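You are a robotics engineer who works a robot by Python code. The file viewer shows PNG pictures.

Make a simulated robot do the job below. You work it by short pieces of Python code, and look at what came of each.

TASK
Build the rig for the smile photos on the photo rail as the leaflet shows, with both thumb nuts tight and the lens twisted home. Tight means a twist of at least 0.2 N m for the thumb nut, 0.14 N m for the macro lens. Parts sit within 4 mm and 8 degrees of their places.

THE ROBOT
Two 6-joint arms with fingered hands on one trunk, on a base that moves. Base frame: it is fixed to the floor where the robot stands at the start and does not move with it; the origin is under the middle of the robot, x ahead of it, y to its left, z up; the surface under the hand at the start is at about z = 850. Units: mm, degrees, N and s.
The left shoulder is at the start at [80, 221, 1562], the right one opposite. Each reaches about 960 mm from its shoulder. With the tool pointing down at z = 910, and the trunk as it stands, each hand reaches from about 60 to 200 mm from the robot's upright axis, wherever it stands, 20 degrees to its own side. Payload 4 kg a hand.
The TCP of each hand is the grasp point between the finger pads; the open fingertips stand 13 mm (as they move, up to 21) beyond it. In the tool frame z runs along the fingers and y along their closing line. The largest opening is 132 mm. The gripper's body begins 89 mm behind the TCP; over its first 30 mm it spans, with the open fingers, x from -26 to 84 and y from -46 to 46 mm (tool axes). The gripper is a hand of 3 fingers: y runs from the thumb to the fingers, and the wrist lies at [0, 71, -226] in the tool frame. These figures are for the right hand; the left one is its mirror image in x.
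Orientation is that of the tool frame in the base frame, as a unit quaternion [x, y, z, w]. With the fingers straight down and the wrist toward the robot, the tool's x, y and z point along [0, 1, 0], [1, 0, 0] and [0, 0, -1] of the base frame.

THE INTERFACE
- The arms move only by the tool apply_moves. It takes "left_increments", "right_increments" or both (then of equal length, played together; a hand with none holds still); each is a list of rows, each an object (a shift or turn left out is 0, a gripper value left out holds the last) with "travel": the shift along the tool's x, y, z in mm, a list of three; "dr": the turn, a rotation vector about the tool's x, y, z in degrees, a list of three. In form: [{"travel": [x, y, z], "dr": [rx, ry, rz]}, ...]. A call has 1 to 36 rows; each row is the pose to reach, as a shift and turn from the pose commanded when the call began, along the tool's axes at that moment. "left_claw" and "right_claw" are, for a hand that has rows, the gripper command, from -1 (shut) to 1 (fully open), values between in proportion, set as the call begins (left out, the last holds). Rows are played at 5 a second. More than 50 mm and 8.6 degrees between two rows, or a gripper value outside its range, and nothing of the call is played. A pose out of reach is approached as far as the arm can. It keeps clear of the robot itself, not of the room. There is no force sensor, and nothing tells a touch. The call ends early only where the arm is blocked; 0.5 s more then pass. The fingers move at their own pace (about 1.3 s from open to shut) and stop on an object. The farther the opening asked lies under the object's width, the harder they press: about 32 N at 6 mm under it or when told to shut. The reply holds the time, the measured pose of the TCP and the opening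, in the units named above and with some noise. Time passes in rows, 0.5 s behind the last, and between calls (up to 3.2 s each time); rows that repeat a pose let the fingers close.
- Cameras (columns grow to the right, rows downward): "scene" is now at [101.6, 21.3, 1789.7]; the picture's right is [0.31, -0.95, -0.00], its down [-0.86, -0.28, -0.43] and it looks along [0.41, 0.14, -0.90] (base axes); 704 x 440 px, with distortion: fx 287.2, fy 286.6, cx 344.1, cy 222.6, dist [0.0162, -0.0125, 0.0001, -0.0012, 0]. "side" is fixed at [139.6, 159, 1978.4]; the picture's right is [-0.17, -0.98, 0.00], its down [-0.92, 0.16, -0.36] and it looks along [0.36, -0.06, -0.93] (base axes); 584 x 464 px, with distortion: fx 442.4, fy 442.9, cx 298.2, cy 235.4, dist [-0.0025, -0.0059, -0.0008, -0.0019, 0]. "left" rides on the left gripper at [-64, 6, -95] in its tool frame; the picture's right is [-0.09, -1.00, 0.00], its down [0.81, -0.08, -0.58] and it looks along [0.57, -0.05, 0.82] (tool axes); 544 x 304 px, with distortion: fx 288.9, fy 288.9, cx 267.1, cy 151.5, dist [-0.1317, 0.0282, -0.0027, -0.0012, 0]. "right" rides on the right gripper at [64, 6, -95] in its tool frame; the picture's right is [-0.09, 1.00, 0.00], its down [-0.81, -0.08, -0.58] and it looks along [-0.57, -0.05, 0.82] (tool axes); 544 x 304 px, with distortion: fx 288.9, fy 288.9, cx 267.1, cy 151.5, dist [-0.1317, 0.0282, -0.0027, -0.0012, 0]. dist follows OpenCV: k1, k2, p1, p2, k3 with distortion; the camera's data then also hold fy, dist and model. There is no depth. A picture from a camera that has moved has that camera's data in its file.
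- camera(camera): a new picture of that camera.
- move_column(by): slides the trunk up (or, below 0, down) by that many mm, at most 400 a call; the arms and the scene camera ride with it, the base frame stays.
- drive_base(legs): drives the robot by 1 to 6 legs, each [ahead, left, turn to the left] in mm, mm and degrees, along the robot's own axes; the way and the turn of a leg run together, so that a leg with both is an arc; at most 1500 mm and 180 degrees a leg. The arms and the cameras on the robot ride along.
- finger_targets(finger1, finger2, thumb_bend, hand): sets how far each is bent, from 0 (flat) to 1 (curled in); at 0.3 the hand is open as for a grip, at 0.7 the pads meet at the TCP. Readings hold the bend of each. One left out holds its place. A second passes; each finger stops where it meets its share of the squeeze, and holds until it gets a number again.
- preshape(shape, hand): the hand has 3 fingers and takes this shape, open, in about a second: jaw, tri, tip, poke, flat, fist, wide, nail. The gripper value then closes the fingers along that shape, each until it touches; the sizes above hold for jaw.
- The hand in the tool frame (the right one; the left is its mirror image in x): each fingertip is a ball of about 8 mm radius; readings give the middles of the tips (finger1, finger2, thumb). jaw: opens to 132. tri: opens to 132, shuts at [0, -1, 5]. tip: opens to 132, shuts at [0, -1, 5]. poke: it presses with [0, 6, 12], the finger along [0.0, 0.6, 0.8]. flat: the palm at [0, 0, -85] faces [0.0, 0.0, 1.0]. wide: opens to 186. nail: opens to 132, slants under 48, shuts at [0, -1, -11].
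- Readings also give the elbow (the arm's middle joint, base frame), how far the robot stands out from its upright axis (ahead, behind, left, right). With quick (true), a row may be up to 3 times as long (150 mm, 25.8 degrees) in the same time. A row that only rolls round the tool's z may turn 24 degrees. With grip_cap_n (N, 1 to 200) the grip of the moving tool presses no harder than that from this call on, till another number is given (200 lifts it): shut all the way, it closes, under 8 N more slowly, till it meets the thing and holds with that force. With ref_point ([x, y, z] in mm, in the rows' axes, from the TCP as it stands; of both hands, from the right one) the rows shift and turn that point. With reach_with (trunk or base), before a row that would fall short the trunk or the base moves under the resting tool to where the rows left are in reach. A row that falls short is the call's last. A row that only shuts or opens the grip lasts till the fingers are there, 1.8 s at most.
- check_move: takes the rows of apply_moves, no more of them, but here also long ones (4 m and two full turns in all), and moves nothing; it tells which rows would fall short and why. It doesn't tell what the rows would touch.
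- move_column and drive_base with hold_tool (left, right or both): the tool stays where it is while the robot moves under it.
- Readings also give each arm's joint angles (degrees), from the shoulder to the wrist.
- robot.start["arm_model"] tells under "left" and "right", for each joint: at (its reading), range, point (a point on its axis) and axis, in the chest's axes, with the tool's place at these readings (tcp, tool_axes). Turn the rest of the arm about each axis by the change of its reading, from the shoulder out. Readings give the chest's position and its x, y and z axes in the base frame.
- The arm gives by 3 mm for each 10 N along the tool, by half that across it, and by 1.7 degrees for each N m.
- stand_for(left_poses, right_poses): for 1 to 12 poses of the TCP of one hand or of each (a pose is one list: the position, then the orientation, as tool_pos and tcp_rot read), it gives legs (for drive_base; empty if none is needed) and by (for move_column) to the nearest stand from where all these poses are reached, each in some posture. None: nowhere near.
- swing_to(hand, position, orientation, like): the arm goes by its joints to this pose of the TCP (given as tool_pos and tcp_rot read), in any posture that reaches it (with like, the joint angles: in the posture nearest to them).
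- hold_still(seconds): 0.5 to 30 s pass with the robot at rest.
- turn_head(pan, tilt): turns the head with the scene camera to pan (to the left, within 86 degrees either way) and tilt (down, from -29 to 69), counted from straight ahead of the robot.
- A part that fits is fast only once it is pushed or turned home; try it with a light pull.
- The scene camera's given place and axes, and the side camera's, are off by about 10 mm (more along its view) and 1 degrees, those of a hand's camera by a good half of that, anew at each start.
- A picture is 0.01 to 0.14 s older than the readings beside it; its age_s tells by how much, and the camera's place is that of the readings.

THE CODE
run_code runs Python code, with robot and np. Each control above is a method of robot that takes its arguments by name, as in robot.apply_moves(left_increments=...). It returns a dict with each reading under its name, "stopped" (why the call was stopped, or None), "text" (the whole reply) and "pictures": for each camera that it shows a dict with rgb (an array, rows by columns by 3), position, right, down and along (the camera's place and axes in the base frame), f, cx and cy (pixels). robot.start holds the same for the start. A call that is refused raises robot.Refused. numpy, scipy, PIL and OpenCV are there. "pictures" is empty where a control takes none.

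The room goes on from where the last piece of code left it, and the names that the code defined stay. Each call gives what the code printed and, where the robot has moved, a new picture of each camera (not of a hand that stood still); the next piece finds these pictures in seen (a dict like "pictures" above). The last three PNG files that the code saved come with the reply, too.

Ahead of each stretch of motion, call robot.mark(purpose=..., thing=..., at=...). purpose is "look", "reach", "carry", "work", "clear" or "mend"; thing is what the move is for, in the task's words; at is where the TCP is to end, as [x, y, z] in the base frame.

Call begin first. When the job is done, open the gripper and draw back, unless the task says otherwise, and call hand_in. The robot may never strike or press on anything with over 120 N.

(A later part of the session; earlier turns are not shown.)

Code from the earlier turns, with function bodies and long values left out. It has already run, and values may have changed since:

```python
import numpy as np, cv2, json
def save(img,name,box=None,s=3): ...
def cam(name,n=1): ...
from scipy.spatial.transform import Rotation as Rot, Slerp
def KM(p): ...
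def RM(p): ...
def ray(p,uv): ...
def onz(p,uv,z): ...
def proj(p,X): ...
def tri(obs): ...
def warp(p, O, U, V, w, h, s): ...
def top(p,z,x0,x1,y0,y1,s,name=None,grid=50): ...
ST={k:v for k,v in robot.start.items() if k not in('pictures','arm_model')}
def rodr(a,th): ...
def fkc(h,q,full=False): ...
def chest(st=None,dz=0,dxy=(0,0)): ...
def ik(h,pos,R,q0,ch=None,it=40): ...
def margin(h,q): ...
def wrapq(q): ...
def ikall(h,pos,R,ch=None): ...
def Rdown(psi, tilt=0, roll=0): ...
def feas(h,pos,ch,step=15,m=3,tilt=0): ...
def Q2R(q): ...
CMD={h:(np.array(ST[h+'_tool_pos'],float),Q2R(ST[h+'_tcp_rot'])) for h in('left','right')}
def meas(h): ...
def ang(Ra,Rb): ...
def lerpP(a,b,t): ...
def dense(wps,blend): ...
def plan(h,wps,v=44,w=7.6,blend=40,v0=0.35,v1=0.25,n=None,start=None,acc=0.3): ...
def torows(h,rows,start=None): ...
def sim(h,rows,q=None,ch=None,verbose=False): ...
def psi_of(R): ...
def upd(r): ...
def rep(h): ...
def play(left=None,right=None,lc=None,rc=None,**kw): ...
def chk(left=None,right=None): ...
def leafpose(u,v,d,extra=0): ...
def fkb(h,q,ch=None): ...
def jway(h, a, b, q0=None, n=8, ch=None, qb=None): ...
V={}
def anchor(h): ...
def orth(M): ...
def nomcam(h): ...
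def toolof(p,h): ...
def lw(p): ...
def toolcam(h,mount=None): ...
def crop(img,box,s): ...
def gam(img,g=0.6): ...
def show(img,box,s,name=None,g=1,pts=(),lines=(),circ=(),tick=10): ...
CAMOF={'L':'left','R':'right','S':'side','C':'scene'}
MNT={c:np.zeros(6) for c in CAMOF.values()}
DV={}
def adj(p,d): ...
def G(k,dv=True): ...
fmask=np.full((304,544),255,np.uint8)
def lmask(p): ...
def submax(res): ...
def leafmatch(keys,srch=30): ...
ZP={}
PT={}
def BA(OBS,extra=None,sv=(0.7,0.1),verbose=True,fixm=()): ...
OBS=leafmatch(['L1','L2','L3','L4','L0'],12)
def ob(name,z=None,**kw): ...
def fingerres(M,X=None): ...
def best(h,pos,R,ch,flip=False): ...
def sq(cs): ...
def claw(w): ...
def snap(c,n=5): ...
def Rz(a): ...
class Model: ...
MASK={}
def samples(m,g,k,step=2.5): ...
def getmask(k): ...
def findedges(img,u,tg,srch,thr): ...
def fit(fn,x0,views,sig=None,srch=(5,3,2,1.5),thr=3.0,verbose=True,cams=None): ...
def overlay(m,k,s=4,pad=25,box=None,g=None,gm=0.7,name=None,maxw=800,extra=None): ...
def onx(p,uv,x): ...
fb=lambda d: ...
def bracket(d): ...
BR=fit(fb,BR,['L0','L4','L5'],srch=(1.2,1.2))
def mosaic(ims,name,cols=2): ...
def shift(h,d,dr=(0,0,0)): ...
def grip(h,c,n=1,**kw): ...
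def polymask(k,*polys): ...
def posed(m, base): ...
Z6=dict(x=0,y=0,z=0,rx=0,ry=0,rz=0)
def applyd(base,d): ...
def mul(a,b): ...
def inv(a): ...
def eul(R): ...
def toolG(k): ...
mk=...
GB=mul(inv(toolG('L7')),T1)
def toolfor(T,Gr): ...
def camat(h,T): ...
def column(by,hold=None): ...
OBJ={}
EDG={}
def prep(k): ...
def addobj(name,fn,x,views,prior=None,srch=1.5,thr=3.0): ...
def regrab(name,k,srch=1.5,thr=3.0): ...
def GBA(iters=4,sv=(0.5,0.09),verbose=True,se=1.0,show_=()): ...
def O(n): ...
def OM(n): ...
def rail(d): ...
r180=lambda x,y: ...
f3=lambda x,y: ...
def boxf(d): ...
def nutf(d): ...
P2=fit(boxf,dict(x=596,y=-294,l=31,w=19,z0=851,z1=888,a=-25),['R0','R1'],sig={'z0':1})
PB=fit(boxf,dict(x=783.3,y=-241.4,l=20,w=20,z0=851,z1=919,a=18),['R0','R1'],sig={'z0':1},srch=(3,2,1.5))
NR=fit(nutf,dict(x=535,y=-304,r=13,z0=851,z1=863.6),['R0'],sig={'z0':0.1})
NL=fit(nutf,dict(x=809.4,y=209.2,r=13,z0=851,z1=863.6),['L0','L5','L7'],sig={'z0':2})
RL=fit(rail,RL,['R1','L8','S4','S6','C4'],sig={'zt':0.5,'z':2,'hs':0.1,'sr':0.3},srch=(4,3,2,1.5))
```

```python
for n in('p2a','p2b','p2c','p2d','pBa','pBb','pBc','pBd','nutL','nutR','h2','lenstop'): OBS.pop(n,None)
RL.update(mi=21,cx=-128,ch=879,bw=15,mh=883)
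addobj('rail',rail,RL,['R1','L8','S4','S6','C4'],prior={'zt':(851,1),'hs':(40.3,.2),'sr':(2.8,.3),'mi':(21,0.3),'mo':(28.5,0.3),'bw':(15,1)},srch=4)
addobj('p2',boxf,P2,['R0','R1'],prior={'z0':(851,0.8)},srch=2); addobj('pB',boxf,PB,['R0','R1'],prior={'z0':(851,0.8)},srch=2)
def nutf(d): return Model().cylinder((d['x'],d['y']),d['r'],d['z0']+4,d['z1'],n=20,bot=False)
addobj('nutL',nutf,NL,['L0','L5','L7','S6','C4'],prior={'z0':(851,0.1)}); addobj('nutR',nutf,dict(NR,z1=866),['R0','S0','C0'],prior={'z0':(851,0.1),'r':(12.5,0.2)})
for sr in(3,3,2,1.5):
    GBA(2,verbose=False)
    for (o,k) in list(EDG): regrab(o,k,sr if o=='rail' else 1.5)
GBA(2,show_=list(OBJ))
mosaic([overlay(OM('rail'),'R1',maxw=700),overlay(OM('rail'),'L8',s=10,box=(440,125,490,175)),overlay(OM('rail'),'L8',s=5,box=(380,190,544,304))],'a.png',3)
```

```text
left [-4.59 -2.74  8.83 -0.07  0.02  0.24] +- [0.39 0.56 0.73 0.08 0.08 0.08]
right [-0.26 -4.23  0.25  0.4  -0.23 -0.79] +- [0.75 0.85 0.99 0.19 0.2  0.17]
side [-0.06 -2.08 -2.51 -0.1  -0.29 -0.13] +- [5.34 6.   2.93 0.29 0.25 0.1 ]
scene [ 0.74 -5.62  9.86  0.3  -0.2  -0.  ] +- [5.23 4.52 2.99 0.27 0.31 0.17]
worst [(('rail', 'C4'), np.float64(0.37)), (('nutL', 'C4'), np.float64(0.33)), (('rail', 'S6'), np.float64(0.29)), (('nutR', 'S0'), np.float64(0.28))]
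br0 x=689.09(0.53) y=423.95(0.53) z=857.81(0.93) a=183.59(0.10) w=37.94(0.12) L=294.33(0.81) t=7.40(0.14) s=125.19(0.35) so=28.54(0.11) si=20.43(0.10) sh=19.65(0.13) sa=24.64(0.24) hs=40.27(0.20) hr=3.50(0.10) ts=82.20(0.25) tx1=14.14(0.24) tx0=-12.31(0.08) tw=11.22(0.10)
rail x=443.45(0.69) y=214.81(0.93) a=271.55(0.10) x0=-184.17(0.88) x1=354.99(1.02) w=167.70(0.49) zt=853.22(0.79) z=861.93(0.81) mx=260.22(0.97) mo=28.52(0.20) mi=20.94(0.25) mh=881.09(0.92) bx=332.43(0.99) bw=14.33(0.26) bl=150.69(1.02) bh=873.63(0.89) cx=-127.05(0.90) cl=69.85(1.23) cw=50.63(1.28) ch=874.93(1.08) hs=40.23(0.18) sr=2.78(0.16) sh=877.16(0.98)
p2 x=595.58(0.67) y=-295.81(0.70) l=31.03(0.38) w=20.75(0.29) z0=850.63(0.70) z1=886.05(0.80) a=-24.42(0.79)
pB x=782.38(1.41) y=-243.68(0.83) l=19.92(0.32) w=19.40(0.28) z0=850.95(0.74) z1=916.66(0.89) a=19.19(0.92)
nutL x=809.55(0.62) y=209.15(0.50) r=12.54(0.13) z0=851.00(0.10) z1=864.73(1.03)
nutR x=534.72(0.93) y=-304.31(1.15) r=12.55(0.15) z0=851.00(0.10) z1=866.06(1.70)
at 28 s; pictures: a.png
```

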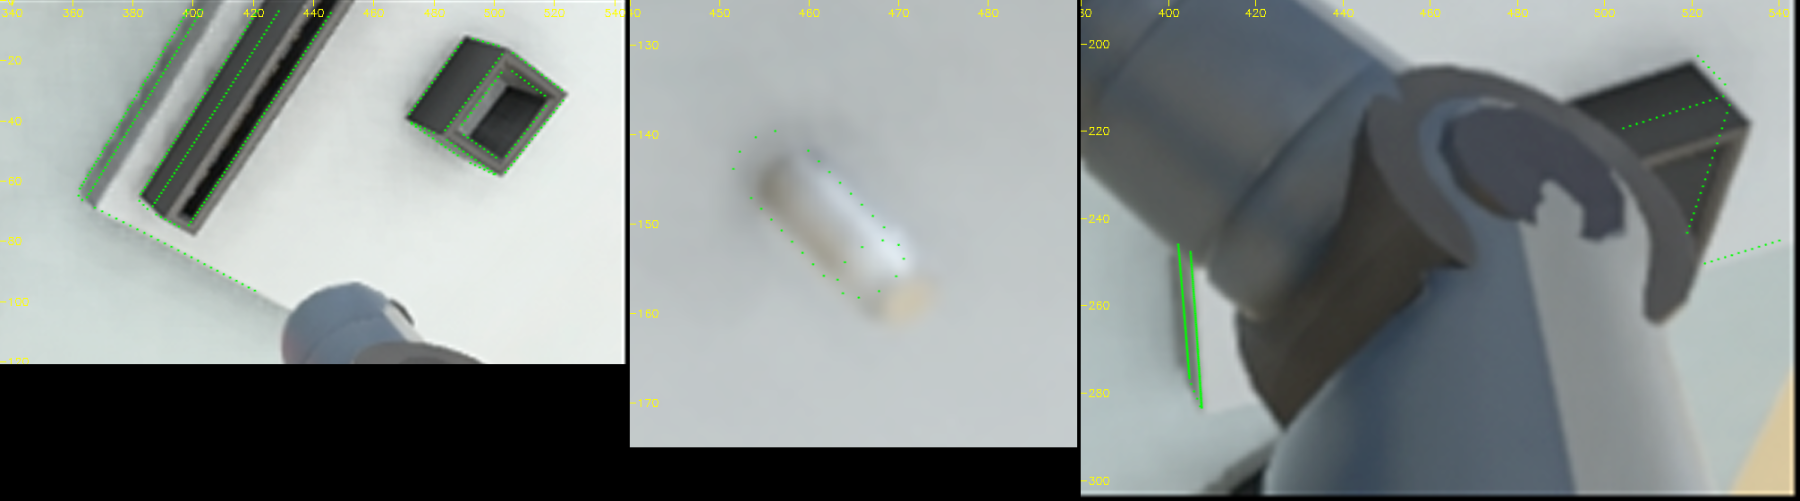

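```python
def rail(d):
    m=Model().box(((d['x0']+d['x1'])/2,0),d['x1']-d['x0'],d['w'],d['zt'],d['z'])
    m.box((d['mx'],0),d['mo'],d['mo'],d['z'],d['mh'])
    m.box((d['bx'],0),d['bw'],d['bl'],d['z'],d['bh'])
    m.box((d['cx'],0),d['cl'],d['cw'],d['z'],d['ch'])
    return m.moved((d['x'],d['y'],0),Rz(d['a']))
RL={k:v for k,v in O('rail').items() if k not in('mi','hs','sr','sh')}
RL.update(zt=850.5,z=862.5,ch=880,bh=880,bw=12,bx=333.5,mh=882.5,x1=354.5)
addobj('rail',rail,RL,['R1','L8','S4','S6','C4'],prior={'zt':(850.5,0.7),'mo':(28.5,0.3),'y':(214.8,0.01)},srch=2)
for sr in(2,1.5,1.2):
    GBA(2,verbose=False)
    for (o,k) in list(EDG): regrab(o,k,sr if o=='rail' else 1.5)
GBA(2,show_=['rail','br0'])
mosaic([overlay(OM('rail'),'R1',s=10,box=(355,40,415,90)),overlay(OM('rail'),'L8',s=10,box=(355,0,405,45)),overlay(OM('rail'),'L8',s=5,box=(380,190,544,304))],'a.png',3)
g=G('L8')
for z in(861.5,862.5,863.5):
    b=onz(g,(457.3,145.7),z); 
    zt=min(np.arange(875,890,0.1),key=lambda t:np.linalg.norm(proj(g,np.r_[b[:2],t])-(470.5,158.6)))
    print(z,b,zt,onz(g,(470.5,158.6),zt))
for k,uvs in(('S4',[(255.5,271.5),(260.5,301.7)]),('C4',[(324.2,212.5),(315.2,235.7)])): print(k,onz(G(k),np.array(uvs),880))
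```

```text
left [-4.61 -3.    8.96 -0.06  0.01  0.22] +- [0.39 0.55 0.7  0.07 0.08 0.08]
right [ 0.06 -4.18 -0.03  0.44 -0.28 -0.95] +- [0.76 0.85 0.97 0.19 0.2  0.17]
side [-4.48 -3.44 -8.52 -0.19 -0.05 -0.17] +- [5.44 6.07 3.08 0.29 0.25 0.11]
scene [-1.79 -7.91  4.22  0.11 -0.13 -0.02] +- [5.32 5.31 3.49 0.31 0.31 0.18]
worst [(('rail', 'C4'), np.float64(0.4)), (('p2', 'R0'), np.float64(0.34)), (('rail', 'S6'), np.float64(0.28)), (('rail', 'S4'), np.float64(0.25))]
rail x=442.70(0.68) y=214.80(0.01) a=271.54(0.10) x0=-185.45(1.35) x1=354.21(0.69) w=168.62(0.51) zt=851.50(0.61) z=860.51(0.68) mx=259.78(0.83) mo=28.45(0.20) mh=880.72(0.83) bx=334.72(0.71) bw=8.28(0.22) bl=149.31(0.89) bh=883.18(0.75) cx=-126.77(1.20) cl=70.09(1.11) cw=45.70(0.89) ch=881.81(0.82)
br0 x=689.01(0.53) y=423.95(0.53) z=857.44(0.89) a=183.61(0.10) w=37.96(0.12) L=294.51(0.81) t=7.41(0.14) s=125.25(0.35) so=28.59(0.11) si=20.45(0.10) sh=19.64(0.13) sa=24.74(0.24) hs=40.27(0.20) hr=3.50(0.10) ts=82.23(0.25) tx1=14.14(0.24) tx0=-12.31(0.08) tw=11.23(0.10)
861.5 [481.83 218.69 861.5 ] 877.8000000000006 [481.5  218.46 877.8 ]
862.5 [482.45 217.77 862.5 ] 878.7000000000008 [482.12 217.53 878.7 ]
863.5 [483.07 216.85 863.5 ] 879.600000000001 [482.74 216.61 879.6 ]
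S4 [[483.47 216.06 880.  ]
 [402.37 214.49 880.  ]]
C4 [[478.77 215.97 880.  ]
 [397.63 214.59 880.  ]]
at 28 s; pictures: a.png
```

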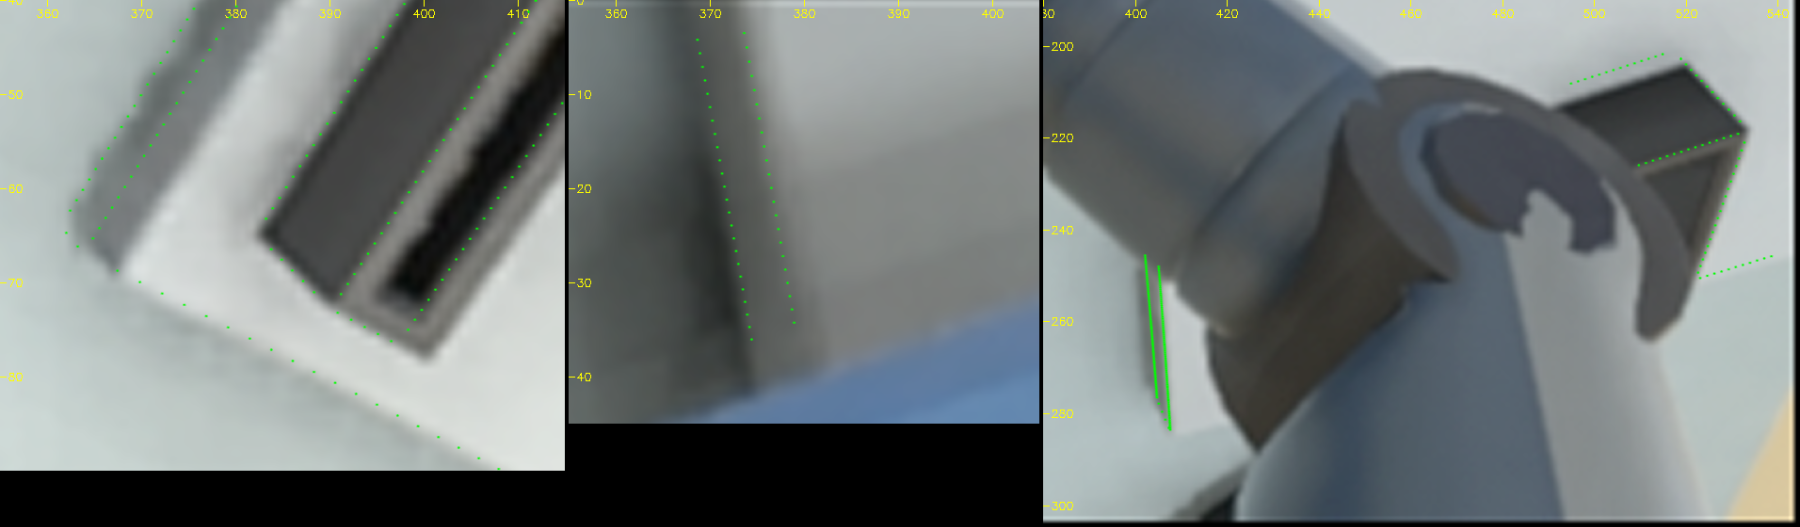

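```python
def stretch(img,box):
    c=img[max(0,box[1]):box[3],max(0,box[0]):box[2]].astype(float); lo,hi=np.percentile(c,0.5),np.percentile(c,99.5)
    return ((img.astype(float)-lo)/(hi-lo)*255).clip(0,255).astype(np.uint8)
def zoom(k,box,s=10,g=0.8,**kw): return show(stretch(V[k]['rgb'],box),box,s,g=g,**kw)
mosaic([zoom('L8',(390,245,425,295),11),zoom('L8',(378,125,413,175),11),zoom('R1',(355,35,410,85),11),zoom('R1',(466,8,530,63),10),zoom('L8',(490,195,544,255),9),zoom('C4',(410,255,450,305),11)],'a.png',3)
```

```text
at 28 s; pictures: a.png
```

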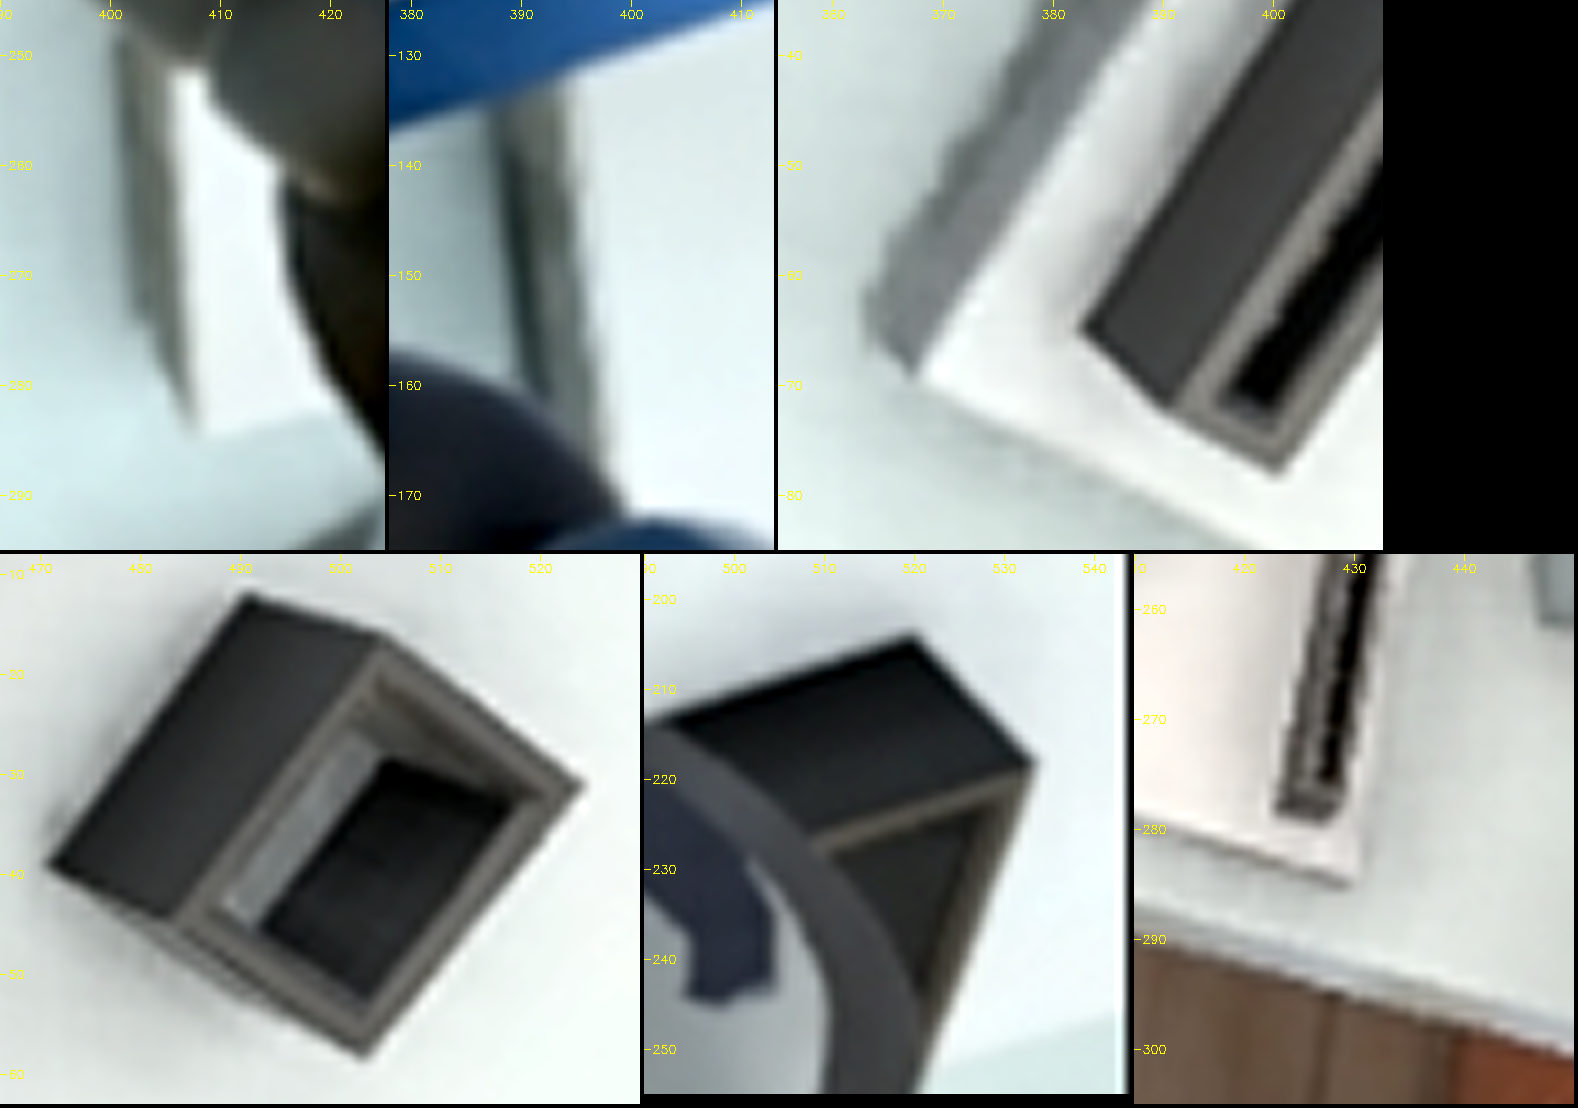

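```python
VTX={}
def vobs(o,k,X,uv):
    Sg=np.array(OM(o).seg); d=np.linalg.norm(Sg-X,axis=2); i,t=np.unravel_index(d.argmin(),d.shape)
    VTX.setdefault((o,k),[]).append((i,float(t),np.array(uv,float)))
def regrab(name,k,srch=1.5,thr=3.0):
    fn,x,_=OBJ[name]; I,T,u,tg=samples(fn(x),G(k),k); parts=[]
    if len(I) and (name,k) not in ONLYV:
        e,nr,ok=findedges(prep(k),u,tg,srch,thr)
        if ok.sum()>2: parts.append((I[ok],T[ok],e[ok],nr[ok]))
    for i,t,uv in VTX.get((name,k),[]):
        parts.append((np.full(12,i),np.full(12,t),np.tile(uv,(12,1)),np.tile(np.eye(2),(6,1))))
    if parts: EDG[(name,k)]=tuple(np.concatenate(a) for a in zip(*parts))
ONLYV={('rail','R1'),('rail','L8')}
def rail(d):
    m=Model().box(((d['x0']+d['x1'])/2,0),d['x1']-d['x0'],d['w'],d['zt'],d['z'],bot=False)
    m.box((d['mx'],0),d['mo'],d['mo'],d['z'],d['mh'])
    m.box((d['bx'],0),d['bw'],d['bl'],d['z'],d['bh'])
    m.box((d['cx'],0),d['cl'],d['cw'],d['z'],d['ch'])
    return m.moved((d['x'],d['y'],0),Rz(d['a']))
RL=dict(O('rail')); RL.update(z=864,bw=12,bx=333,cw=48,ch=882,bh=883,mh=884,zt=850.5)
addobj('rail',rail,RL,['S4','S6','C4'],prior={'zt':(850.5,0.7),'mo':(28.5,0.3),'y':(214.8,0.01)},srch=1.5)
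def rw(x,y,z,d=None):
    d=d or O('rail'); return np.array([d['x'],d['y'],0])+Rz(d['a'])@[x,y,0]+[0,0,z]
d=RL
vobs('rail','L8',rw(d['x0'],d['w']/2,d['z']),(408.3,284.8)); vobs('rail','L8',rw(d['x0'],d['w']/2,d['zt']),(403.8,277))
vobs('rail','L8',rw(d['cx']+d['cl']/2,-d['cw']/2,d['z']),(520.2,203.7)); vobs('rail','L8',rw(d['cx']+d['cl']/2,-d['cw']/2,d['ch']),(533.7,218.2))
vobs('rail','R1',rw(d['x1'],d['w']/2,d['z']),(367.5,69.8)); vobs('rail','R1',rw(d['x1'],d['w']/2,d['zt']),(363,66))
vobs('rail','R1',rw(d['bx']+6,75,d['z']),(382.3,64.9)); vobs('rail','R1',rw(d['bx']+6,75,d['bh']),(390,72.4)); vobs('rail','R1',rw(d['bx']-6,75,d['bh']),(400.6,78.6))
for (i,j,z),uv in{(1,-1,'z'):(490.6,11.7),(1,1,'z'):(470.3,39),(1,-1,'mh'):(504.3,15.8),(1,1,'mh'):(482.8,44.8),(-1,-1,'mh'):(524.4,31.2),(-1,1,'mh'):(502.3,58.8)}.items(): vobs('rail','R1',rw(d['mx']+i*14,j*14,d[z]),uv)
regrab('rail','R1');regrab('rail','L8')
polymask('S0',[[195,90],[250,90],[275,260],[275,464],[203,464]],[[415,70],[584,70],[584,330],[470,215],[425,215]])
polymask('S1',[[150,120],[225,120],[262,280],[275,464],[195,464],[190,220]]); polymask('C4',[[265,150],[290,90],[335,90],[312,150],[300,215],[300,262],[230,300],[220,210]])
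for k in('S0','S1','C4'): regrab('br0',k)
OBS.pop('ms'); ob('stud1',L8=(470.5,158.6),S4=(255.5,271.5))
for sr in(1.5,1.5,1.2):
    GBA(2,verbose=False)
    for (o,k) in list(EDG): regrab(o,k,sr)
GBA(2,show_=['rail','br0']); print(PT['stud1'])
g=G('L8'); z=O('rail')['z']; b=onz(g,(457.3,145.7),z); zt=min(np.arange(875,890,0.1),key=lambda t:np.linalg.norm(proj(g,np.r_[b[:2],t])-(470.5,158.6))); print(b,onz(g,(470.5,158.6),zt),rw(0,40.2,z))
print(onz(g,np.array([(376.3,5),(382.3,38),(394.8,135),(397.5,160)]),z),rw(0,O('rail')['w']/2,z),rw(100,O('rail')['w']/2,z))
```

```text
off lfc L0 [1.01 0.76]
left [-4.83 -2.04  7.24 -0.12  0.08  0.15] +- [0.43 0.57 0.77 0.07 0.09 0.09]
right [-0.88 -3.82 -2.05  0.29 -0.01 -0.65] +- [0.77 0.87 1.06 0.19 0.21 0.18]
side [ 0.65 -3.99 -6.25 -0.18 -0.35 -0.46] +- [4.86 5.88 2.16 0.28 0.22 0.08]
scene [ 0.96 -5.87  7.61  0.35 -0.25 -0.19] +- [4.54 5.09 2.68 0.3  0.25 0.15]
worst [(('br0', 'C4'), np.float64(0.37)), (('br0', 'S0'), np.float64(0.29)), (('rail', 'L8'), np.float64(0.27)), (('p2', 'R0'), np.float64(0.25))]
rail x=441.61(0.68) y=214.80(0.01) a=271.81(0.09) x0=-184.10(0.94) x1=350.19(0.73) w=168.57(0.47) zt=850.50(0.65) z=865.54(0.97) mx=259.61(0.84) mo=28.43(0.19) mh=884.82(1.05) bx=331.84(0.75) bw=12.58(0.44) bl=148.43(0.79) bh=884.35(1.10) cx=-127.26(0.93) cl=67.77(1.02) cw=47.20(0.98) ch=883.51(1.01)
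br0 x=688.39(0.56) y=423.50(0.54) z=859.79(0.94) a=183.72(0.11) w=37.86(0.11) L=293.68(0.71) t=7.41(0.14) s=124.87(0.31) so=28.53(0.10) si=20.40(0.09) sh=19.52(0.13) sa=24.81(0.24) hs=40.15(0.19) hr=3.49(0.09) ts=81.98(0.22) tx1=14.13(0.24) tx0=-12.28(0.07) tw=11.19(0.10)
[482.53 215.85 882.8 ]
[482.08 217.23 865.54] [481.75 216.95 881.7 ] [481.79 216.07 865.54]
[[529.11 108.   865.54]
 [528.32 125.97 865.54]
 [527.05 192.22 865.54]
 [526.54 214.44 865.54]] [525.85 217.46 865.54] [529.   117.51 865.54]
at 28 s; pictures: none, as the robot has not moved
```

```python
BR=dict(O('br0')); mB=bracket(BR).moved((0,-BR['s'],0),np.eye(3))
def infit(m,k,Gr,srch=(6,4,2.5,1.5),sig=None):
    T0=mul(toolG(k),Gr); d=fit(posed(m,T0),Z6,[k],srch=srch,sig=sig); T1=applyd(T0,d); print('  part at',T1[0],eul(T1[1])); return T1,mul(inv(toolG(k)),T1)
MASK['L8r']=MASK['L8']; V['L8b']=V['L8']; DV['L8b']=DV['L8']; MASK['L8b']=mk
T1,GB=infit(mB,'L8b',GB)
off=toolG('L8')[0]-CMD['left'][0]; print(off)
shift('left',(0.6,0.4,-1.0),(-0.1,-0.1,-0.15))
stud1=np.array([482.3,216.3,882.]); h1=np.array([0,-(BR['s']-BR['hs']),0]); h2=np.array([0,-(BR['s']+BR['hs']),0])
def brT(z,a=271.72,xy=stud1[:2]): return np.r_[xy,z]-Rz(a)@h1,Rz(a)
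X=toolfor(brT(897),GB); m=(np.array([572,196,918.]),lerpP(CMD['left'],X,0.7)[1])
rows=plan('left',[m,X],v=26); sim('left',rows); r=chk(rows); print(X[0])
```

```text
x=-0.31(0.04) y=0.55(0.10) z=0.87(0.16) rx=0.97(0.16) ry=-2.30(0.14) rz=0.88(0.09) | n {'L8b': (483, 488)} med 0.16
  part at [592.41 130.77 922.45] [-87.93   0.77   2.43]
[ 0.7   0.25 -1.43]
left rows 7 min margin 1 at 3, end 3, ik err 0.0, max dq 4 end q [  -3.   37.   34.  -14. -112.  -23.]
every row is in reach
left fingertips at the last pose, as now bent (base frame): [[580.0, 201.0, 906.0], [589.0, 224.0, 905.0], [549.0, 229.0, 908.0]]
[568.33 219.28 909.85]
at 28 s; pictures: scene, side
```

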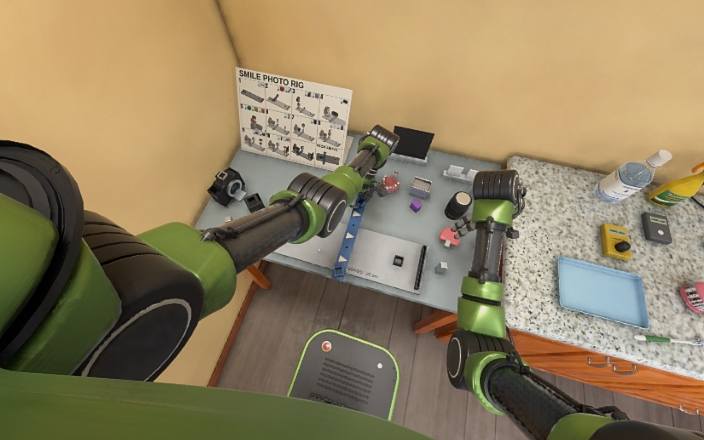

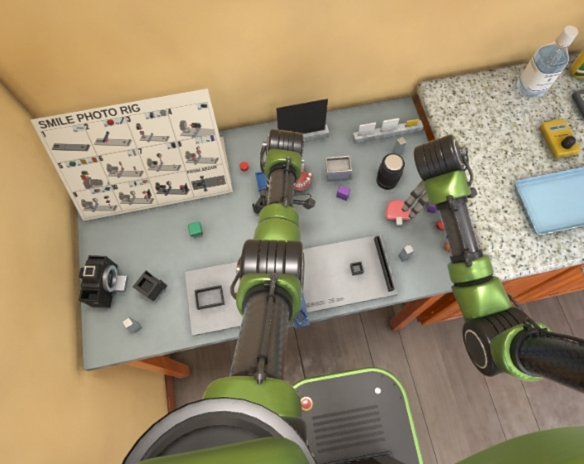

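```python
r=play(rows); k=snap('L'); MASK[k]=mk; kc=snap('C'); ks=snap('S')
T1,GB=infit(mB,k,GB); print('holes',T1[0]+T1[1]@h1,T1[0]+T1[1]@h2,'want',brT(897)[0]+Rz(271.72)@h2)
mosaic([overlay(mB.moved(*T1),k,box=(150,0,544,304),maxw=1000,extra=OM('rail'))],'a.png')
```

```text
t 30.6
 left pos [568.3 219.9 910.3] err [-0.03  0.62  0.45] rot err [0.12 0.18 0.02] psi -24.1 w 27.2 q [  -3.   36.   37.  -14. -114.  -23.]
L9 tool [567.5  219.63 910.63] -cmd [-0.84  0.36  0.77] [0.09 0.31 0.02]
x=0.06(0.04) y=-0.13(0.10) z=0.11(0.16) rx=-0.13(0.17) ry=-0.19(0.14) rz=-0.10(0.09) | n {'L9': (484, 487)} med 0.21
  part at [566.13 219.09 897.89] [-88.35  -0.03  -0.12]
holes [481.45 216.65 898.06] [401.18 214.34 898.23] want [402.04 213.89 897.  ]
at 31 s; pictures: scene, left, side, a.png
```

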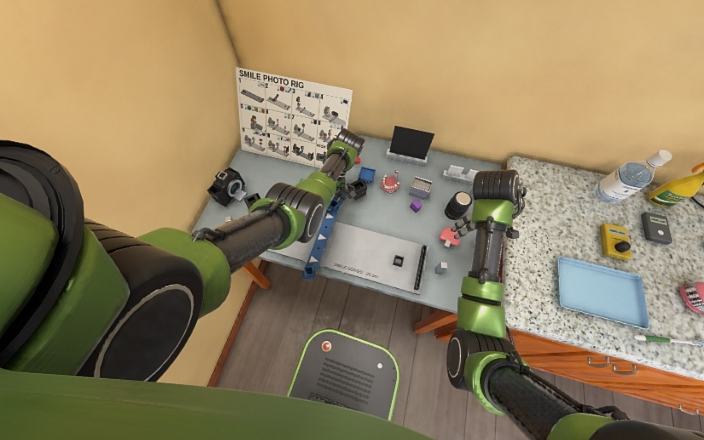

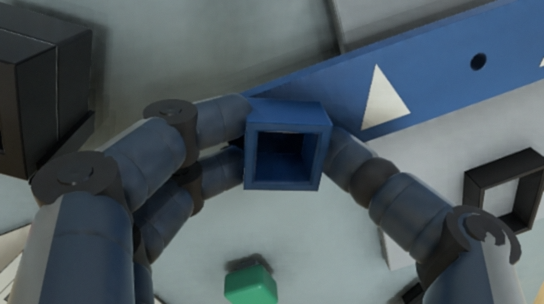

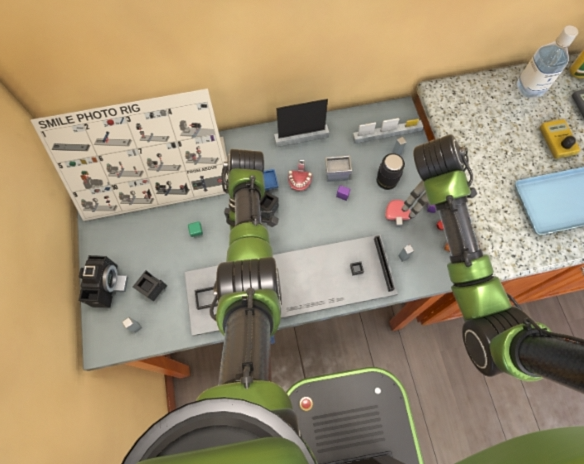

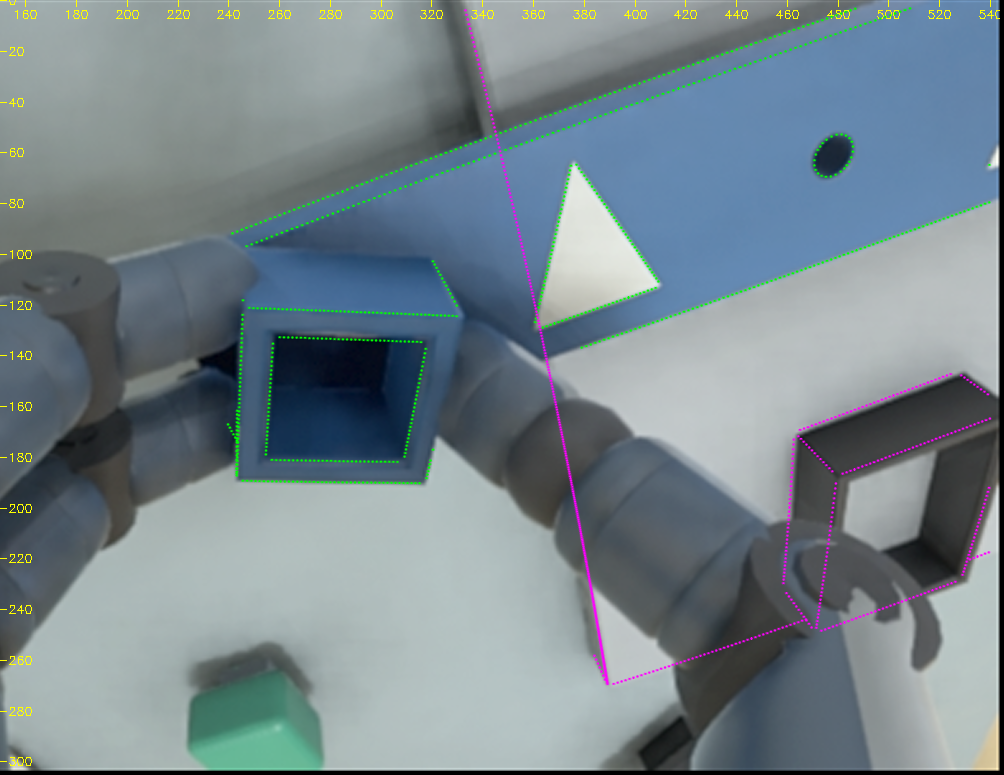

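```python
V['L9b']=V['L9']; MASK['L9b']=mk
polymask('L9',[[0,150],[100,95],[235,86],[335,50],[490,-3],[544,0],[544,84],[372,145],[400,165],[455,205],[498,205],[527,245],[544,304],[410,304],[410,255],[380,225],[320,190],[238,190],[130,304],[0,304]])
ONLYV.discard(('rail','L8'))
for sr in(2.5,1.5,1.2):
    regrab('rail','L9',sr); regrab('rail','L8',sr); GBA(2,verbose=False)
GBA(2,show_=['rail']); print(PT['stud1'],DV['L8'],DV['L9'])
g=G('L8'); z=O('rail')['z']; b=onz(g,(457.3,145.7),z); zt=min(np.arange(875,890,0.1),key=lambda t:np.linalg.norm(proj(g,np.r_[b[:2],t])-(470.5,158.6))); print(b,onz(g,(470.5,158.6),zt),rw(0,40.2,z))
DV['L9b']=DV['L9']; T1,GB=infit(mB,'L9b',GB); print('holes',T1[0]+T1[1]@h1,T1[0]+T1[1]@h2)
print(toolG('L9')[0]-CMD['left'][0],np.degrees(Rot.from_matrix(toolG('L9')[1]@CMD['left'][1].T).as_rotvec()))
mosaic([overlay(OM('rail'),'L9',s=6,box=(440,135,544,255)),overlay(OM('rail'),'L8',s=6,box=(440,135,544,255))],'a.png')
```

```text
off lfc L0 [1.11 0.95]
  off lfc L0 [1.3  1.32]
  off lfc L0 [1.43 1.55]
  off lfc L0 [1.49 1.65]
left [-4.61 -2.5   8.23 -0.12  0.03  0.14] +- [0.36 0.54 0.67 0.07 0.07 0.08]
right [-1.04 -4.03 -1.38  0.3   0.02 -0.71] +- [0.75 0.85 0.98 0.19 0.21 0.17]
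side [-0.47 -4.   -6.9  -0.18 -0.28 -0.47] +- [4.6  5.66 2.12 0.27 0.21 0.08]
scene [-0.08 -6.85  6.61  0.28 -0.2  -0.17] +- [4.51 5.07 2.64 0.3  0.25 0.15]
worst [(('br0', 'C4'), np.float64(0.42)), (('br0', 'S0'), np.float64(0.29)), (('nutL', 'C4'), np.float64(0.26)), (('br0', 'S1'), np.float64(0.26))]
rail x=441.85(0.55) y=214.80(0.01) a=271.76(0.08) x0=-184.05(0.83) x1=350.54(0.73) w=169.24(0.42) zt=851.00(0.63) z=864.96(0.81) mx=260.00(0.82) mo=28.42(0.19) mh=884.24(0.92) bx=332.11(0.73) bw=12.84(0.45) bl=148.74(0.76) bh=883.98(1.00) cx=-127.28(0.76) cl=67.65(0.62) cw=48.25(0.31) ch=882.92(0.80)
[482.4  215.61 882.59] [ 0.38 -0.15 -0.42 -0.02  0.03 -0.08] [-0.41 -0.13  0.52  0.   -0.06 -0.03]
[481.69 217.38 864.96] [481.35 217.11 881.1 ] [482.03 216.04 864.96]
x=-0.14(0.04) y=0.21(0.10) z=-1.09(0.16) rx=-0.02(0.17) ry=-0.04(0.14) rz=-0.02(0.09) | n {'L9b': (484, 487)} med 0.21
  part at [566.53 219.29 896.26] [-88.38  -0.08  -0.02]
holes [481.84 216.89 896.29] [401.58 214.62 896.32]
[-0.31  0.36  0.23] [0.07 0.25 0.02]
at 31 s; pictures: a.png
```

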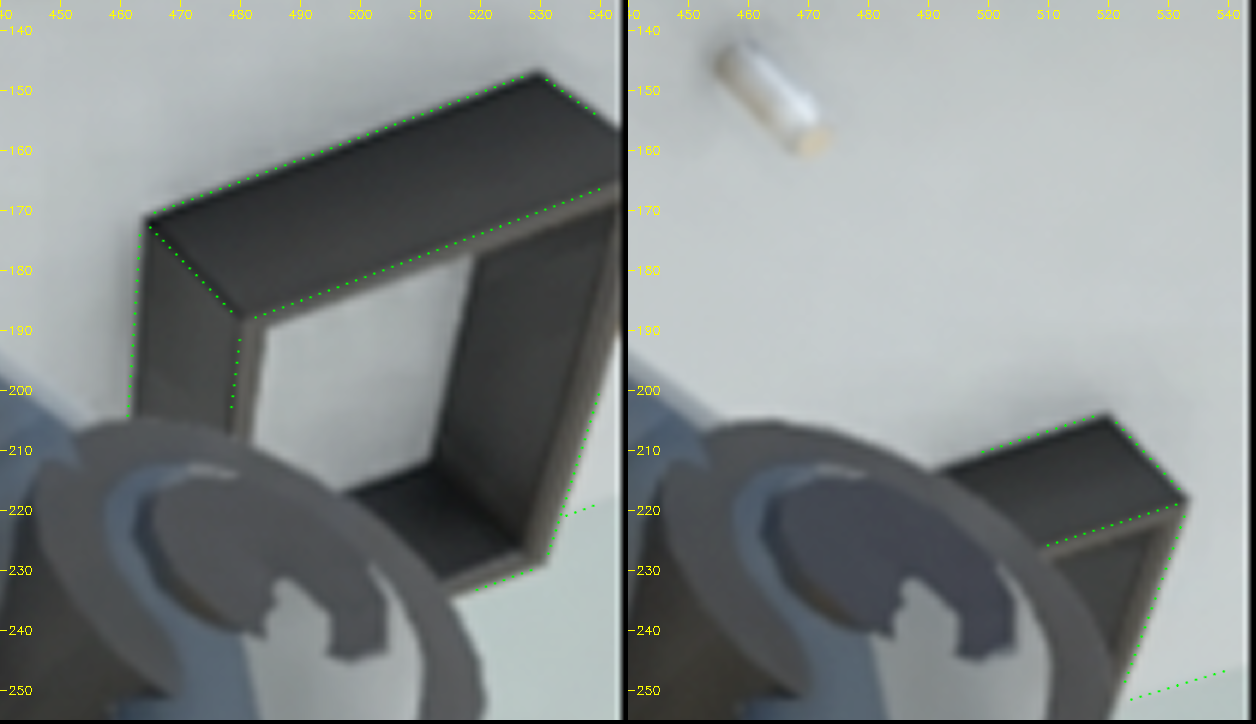

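```python
p,R=CMD['left']; X=(p+[0,-0.15,-12.5],Rz(0.1)@R)
r=play(plan('left',[X],v=6)); k=snap('L'); MASK[k]=mk
T1,GB1=infit(mB,k,GB); print('holes',T1[0]+T1[1]@h1,T1[0]+T1[1]@h2)
mosaic([zoom(k,(440,25,520,100),7)],'a.png')
```

```text
t 31.9
 left pos [567.3 220.3 898.4] err [-1.03  1.17  1.05] rot err [ 0.06  0.27 -0.08] psi -24.2 w 27.1 q [  -3.   38.   30.  -14. -110.  -22.]
L10 tool [567.62 220.24 898.19] -cmd [-0.71  1.11  0.84] [ 0.07  0.23 -0.06]
x=0.08(0.04) y=-0.25(0.10) z=0.21(0.16) rx=-0.43(0.16) ry=-0.14(0.14) rz=0.04(0.09) | n {'L10': (481, 488)} med 0.16
  part at [566.22 219.64 884.58] [-88.32  -0.51   0.13]
holes [481.54 217.15 884.39] [401.27 214.79 884.22]
at 32 s; pictures: scene, left, side, a.png
```

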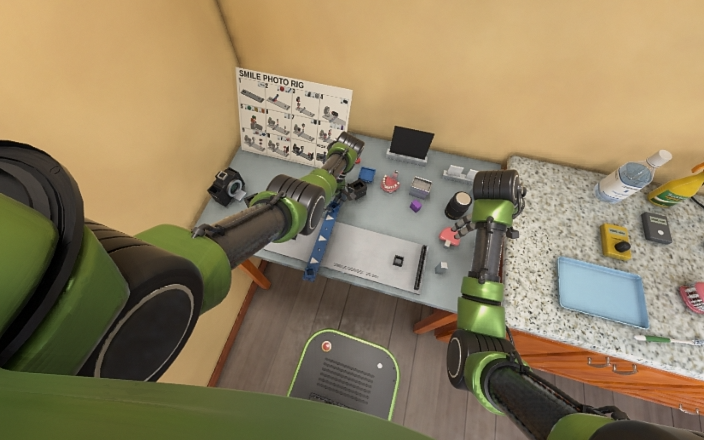

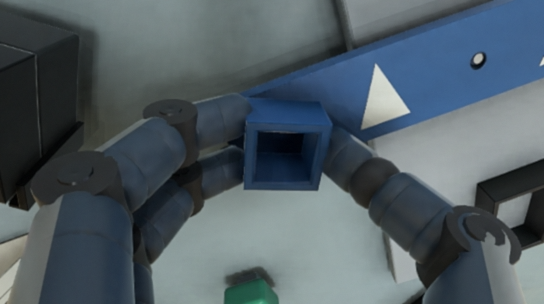

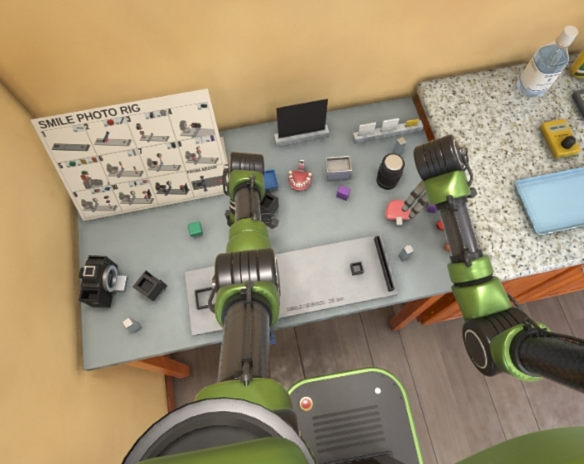

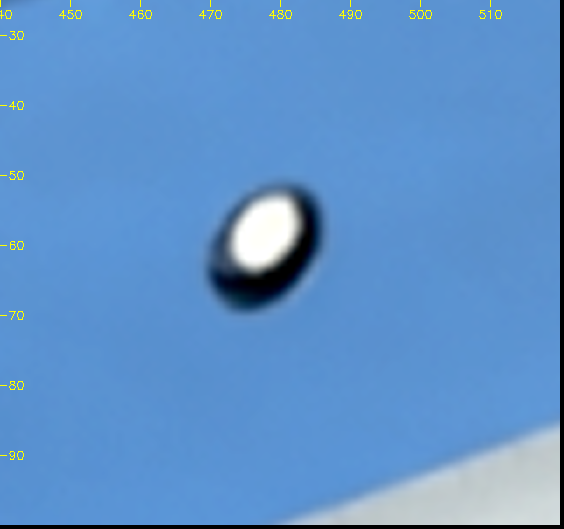

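```python
p,R=CMD['left']; X=(p+[0.2,-0.5,-12.8],R)
r=play(plan('left',[X],v=7)); k=snap('L'); MASK[k]=mk
T1,GB1=infit(mB,k,GB); print('holes',T1[0]+T1[1]@h1,T1[0]+T1[1]@h2)
mosaic([zoom(k,(440,25,520,100),7)],'a.png')
```

```text
t 33.7
 left pos [569.  218.6 886.5] err [ 0.47 -0.03  1.95] rot err [ 0.02  0.53 -0.18] psi -24.3 w 27.1 q [  -3.   44.   17.  -13. -102.  -20.]
L11 tool [568.33 219.07 886.77] -cmd [-0.21  0.44  2.21] [ 0.1   0.63 -0.16]
x=-0.11(0.04) y=-0.25(0.10) z=0.59(0.15) rx=-0.64(0.16) ry=0.72(0.15) rz=-0.06(0.09) | n {'L11': (478, 487)} med 0.12
  part at [566.63 218.48 873.55] [-88.51  -0.65  -1.14]
holes [481.95 216.3  875.24] [401.7  214.23 876.84]
at 34 s; pictures: scene, left, side, a.png
```

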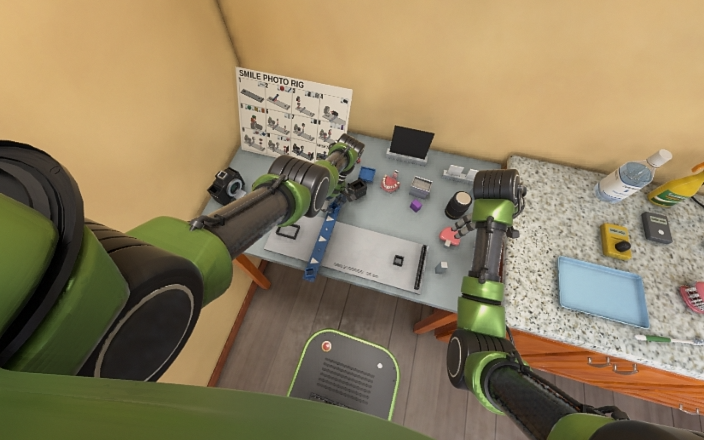

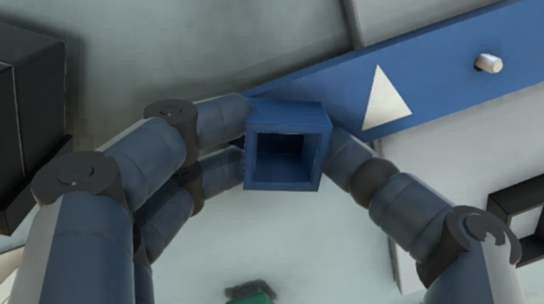

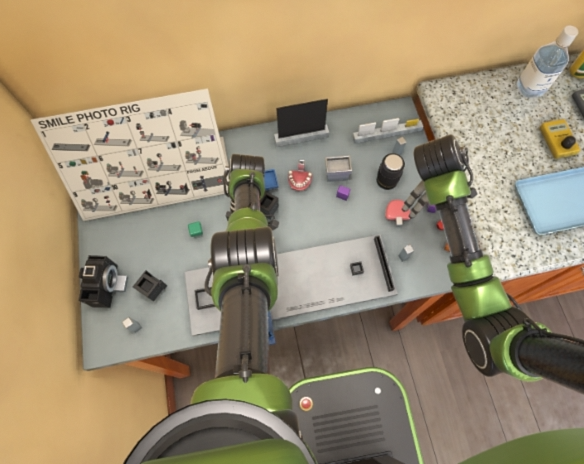

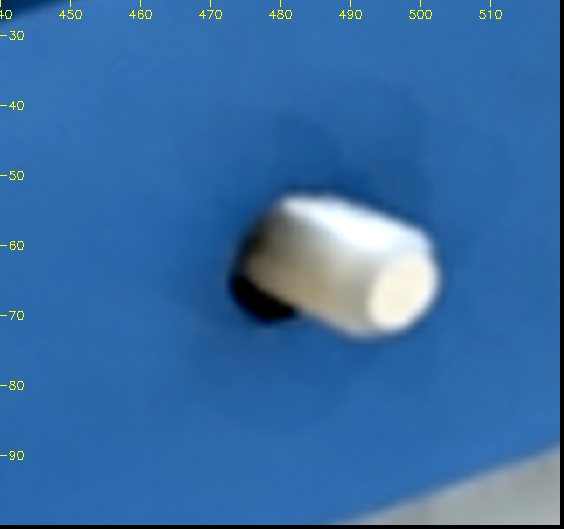

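```python
robot.mark(purpose='clear',thing='flash bracket',at=[568,219,887])
r=play(left=[(CMD['left'][0]+[0,0,2],CMD['left'][1])]*3,lc=claw(46)); k=snap('L'); MASK[k]=MASK['L5']
def chs(x,y,z): return np.array([5.+x,y,z]),np.array(ST['chest axes']).T
def yawrange(h,pos,ch,m=2):
    sh=ch[0]+[74,221 if h=='left' else -221,0]; az=np.degrees(np.arctan2(pos[1]-sh[1],pos[0]-sh[0])); ok=[]; q=np.array([0,10,0,90,20 if h=='left' else -20,-60,150 if h=='left' else -150.]); q[0]=az if h=='left' else -az
    mm=99
    for rel in range(170,-171,-10):
        q,e=ik(h,pos,Rdown(az+rel),q,ch); ok.append(e<1 and margin(h,q)>m and q[3]>14)
        if e>1: q[3]=max(q[3],30)
    return 'az %4.0f '%az+''.join('#' if o else '.' for o in ok)
for x,y,z in[(0,0,1553),(0,0,1585),(50,0,1585),(100,0,1585),(60,-60,1585),(100,30,1553),(100,30,1575),(80,40,1575)]:
    ch=chs(x,y,z); print((x,y,z),'L far',yawrange('left',(482,216,888),ch),'| R near',yawrange('right',(402,214,888),ch),'| R far',yawrange('right',(482,216,888),ch))
for x,y,z in[(0,0,1350),(50,0,1400),(50,0,1450),(80,40,1450),(100,30,1480)]:
    ch=chs(x,y,z); print((x,y,z),'nutL',yawrange('left',(809,209,864),ch),'nutR',yawrange('right',(535,-304,864),ch))
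```

```text
t 34.9
 left pos [570.2 220.  886.5] err [ 1.67  1.37 -0.05] rot err [ 0.11  0.18 -0.18] psi -24.2 w 45.7 q [  -3.   43.   19.  -13. -103.  -20.]
L12 tool [569.11 220.56 886.73] -cmd [0.57 1.93 0.18] [ 0.2   0.16 -0.14]
(0, 0, 1553) L far az   -1 #############.........############# | R near az   53 ###########.............########### | R far az   47 ######.......................######
(0, 0, 1585) L far az   -1 ###############.....############### | R near az   53 ########........................... | R far az   47 ####...........................####
(50, 0, 1585) L far az   -1 ##############.......############## | R near az   58 ###########.............########### | R far az   51 #######.....................#######
(100, 0, 1585) L far az   -1 #############.........############# | R near az   63 ##############.......############## | R far az   55 #########.................#########
(60, -60, 1585) L far az    9 ##############.......############## | R near az   62 #######.....................####### | R far az   55 ###.............................###
(100, 30, 1553) L far az   -7 ############...........############ | R near az   61 ###############.....############### | R far az   53 ###############.....###############
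(100, 30, 1575) L far az   -7 #############.........############# | R near az   61 ################################### | R far az   53 ############.......................
(80, 40, 1575) L far az   -8 #############.........############# | R near az   58 ################################### | R far az   51 ############...........############
(0, 0, 1350) nutL az   -1 ###.............................### nutR az  -10 #########.................#########
(50, 0, 1400) nutL az   -1 ######.......................###### nutR az  -12 #########.................#########
(50, 0, 1450) nutL az   -1 ###.............................### nutR az  -12 ##########...............##########
(80, 40, 1450) nutL az   -5 ######.......................###### nutR az  -18 ##########...............##########
(100, 30, 1480) nutL az   -4 ######.......................###### nutR az  -18 ###########.............###########
at 35 s; pictures: scene, left, side
```

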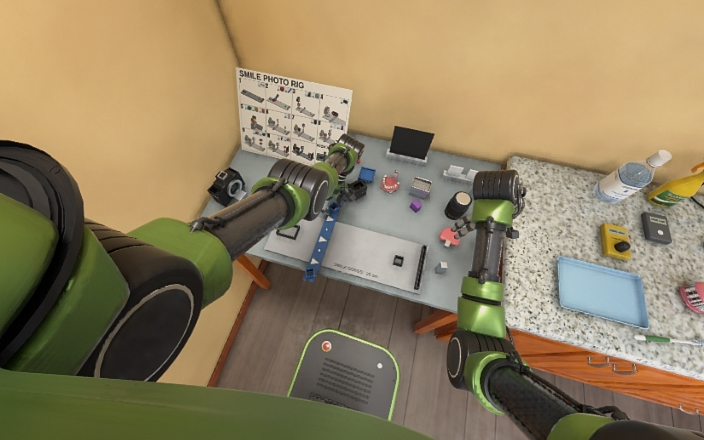

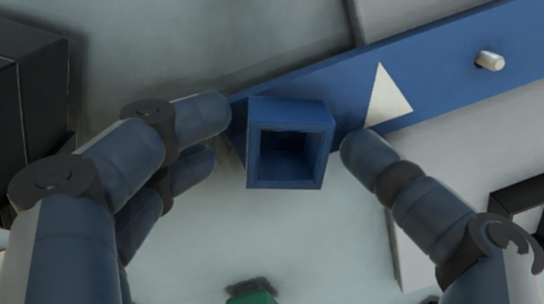

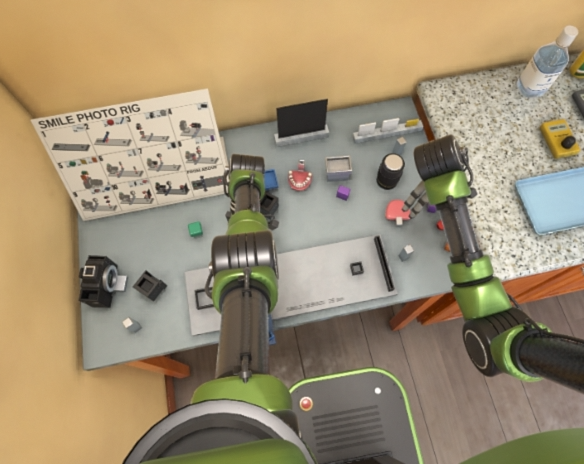

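```python
print('leaflet side rear',onz(G('L0'),(191,48),851),onz(G('L0'),(343,79),851),'table back edge',onz(G('L0'),(176,30),851),onz(G('L0'),(184,110),851))
for x,y,z in[(100,70,1570),(100,70,1585),(100,90,1570),(100,90,1585),(80,100,1570),(80,100,1585),(110,70,1580)]:
    ch=chs(x,y,z); print((x,y,z),'R near',yawrange('right',(402,214,888),ch,1),'| R far',yawrange('right',(482,216,888),ch,1))
for x,y,z in[(100,70,1340),(100,70,1370),(100,90,1370),(100,90,1400),(110,70,1380)]:
    ch=chs(x,y,z); print((x,y,z),'nutL',best('right',(809,209,864),Rdown(180),ch),best('right',(809,209,940),Rdown(180),ch),'stud',best('right',(482,216,920),Rdown(205),ch),best('right',(402,214,920),Rdown(205),ch))
```

```text
leaflet side rear [928.63 260.9  851.  ] [747.18 251.48 851.  ] table back edge [950.9  243.75 851.  ] [946.34 348.32 851.  ]
(100, 70, 1570) R near az   59 ################...################ | R far az   50 ###################################
(100, 70, 1585) R near az   59 ################################### | R far az   50 ################...################
(100, 90, 1570) R near az   57 ###############.....############### | R far az   49 ###################################
(100, 90, 1585) R near az   57 ################################### | R far az   49 ###################################
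(80, 100, 1570) R near az   54 ###############.....############### | R far az   46 ###################################
(80, 100, 1585) R near az   54 ################################### | R far az   46 ###################################
(110, 70, 1580) R near az   60 ################################### | R far az   51 ###################################
(100, 70, 1340) nutL (29, [-33, 54, 32, -26, -54, -138]) (27, [-33, 53, 47, -22, -66, -144]) stud (15, [-55, 11, 114, -19, -89, -156]) (21, [-65, 6, 121, -24, -94, -149])
(100, 70, 1370) nutL (10, [-33, 61, 12, -31, -42, -130]) (29, [-33, 52, 43, -23, -62, -142]) stud (17, [-55, 9, 111, -19, -84, -154]) (24, [-65, 3, 118, -24, -89, -147])
(100, 90, 1370) nutL (28, [-31, 52, 30, -26, -50, -138]) (26, [-31, 50, 48, -22, -64, -145]) stud (15, [-53, 7, 114, -18, -85, -156]) (23, [-63, 1, 121, -23, -89, -148])
(100, 90, 1400) nutL None (29, [-31, 50, 43, -23, -59, -143]) stud (17, [-53, 5, 111, -18, -80, -155]) (25, [-63, -1, 118, -24, -84, -146])
(110, 70, 1380) nutL (20, [-33, 55, 23, -29, -47, -133]) (29, [-33, 50, 45, -23, -63, -142]) stud (18, [-56, 8, 111, -19, -83, -153]) (26, [-66, 2, 118, -25, -88, -145])
at 35 s; pictures: none, as the robot has not moved
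```

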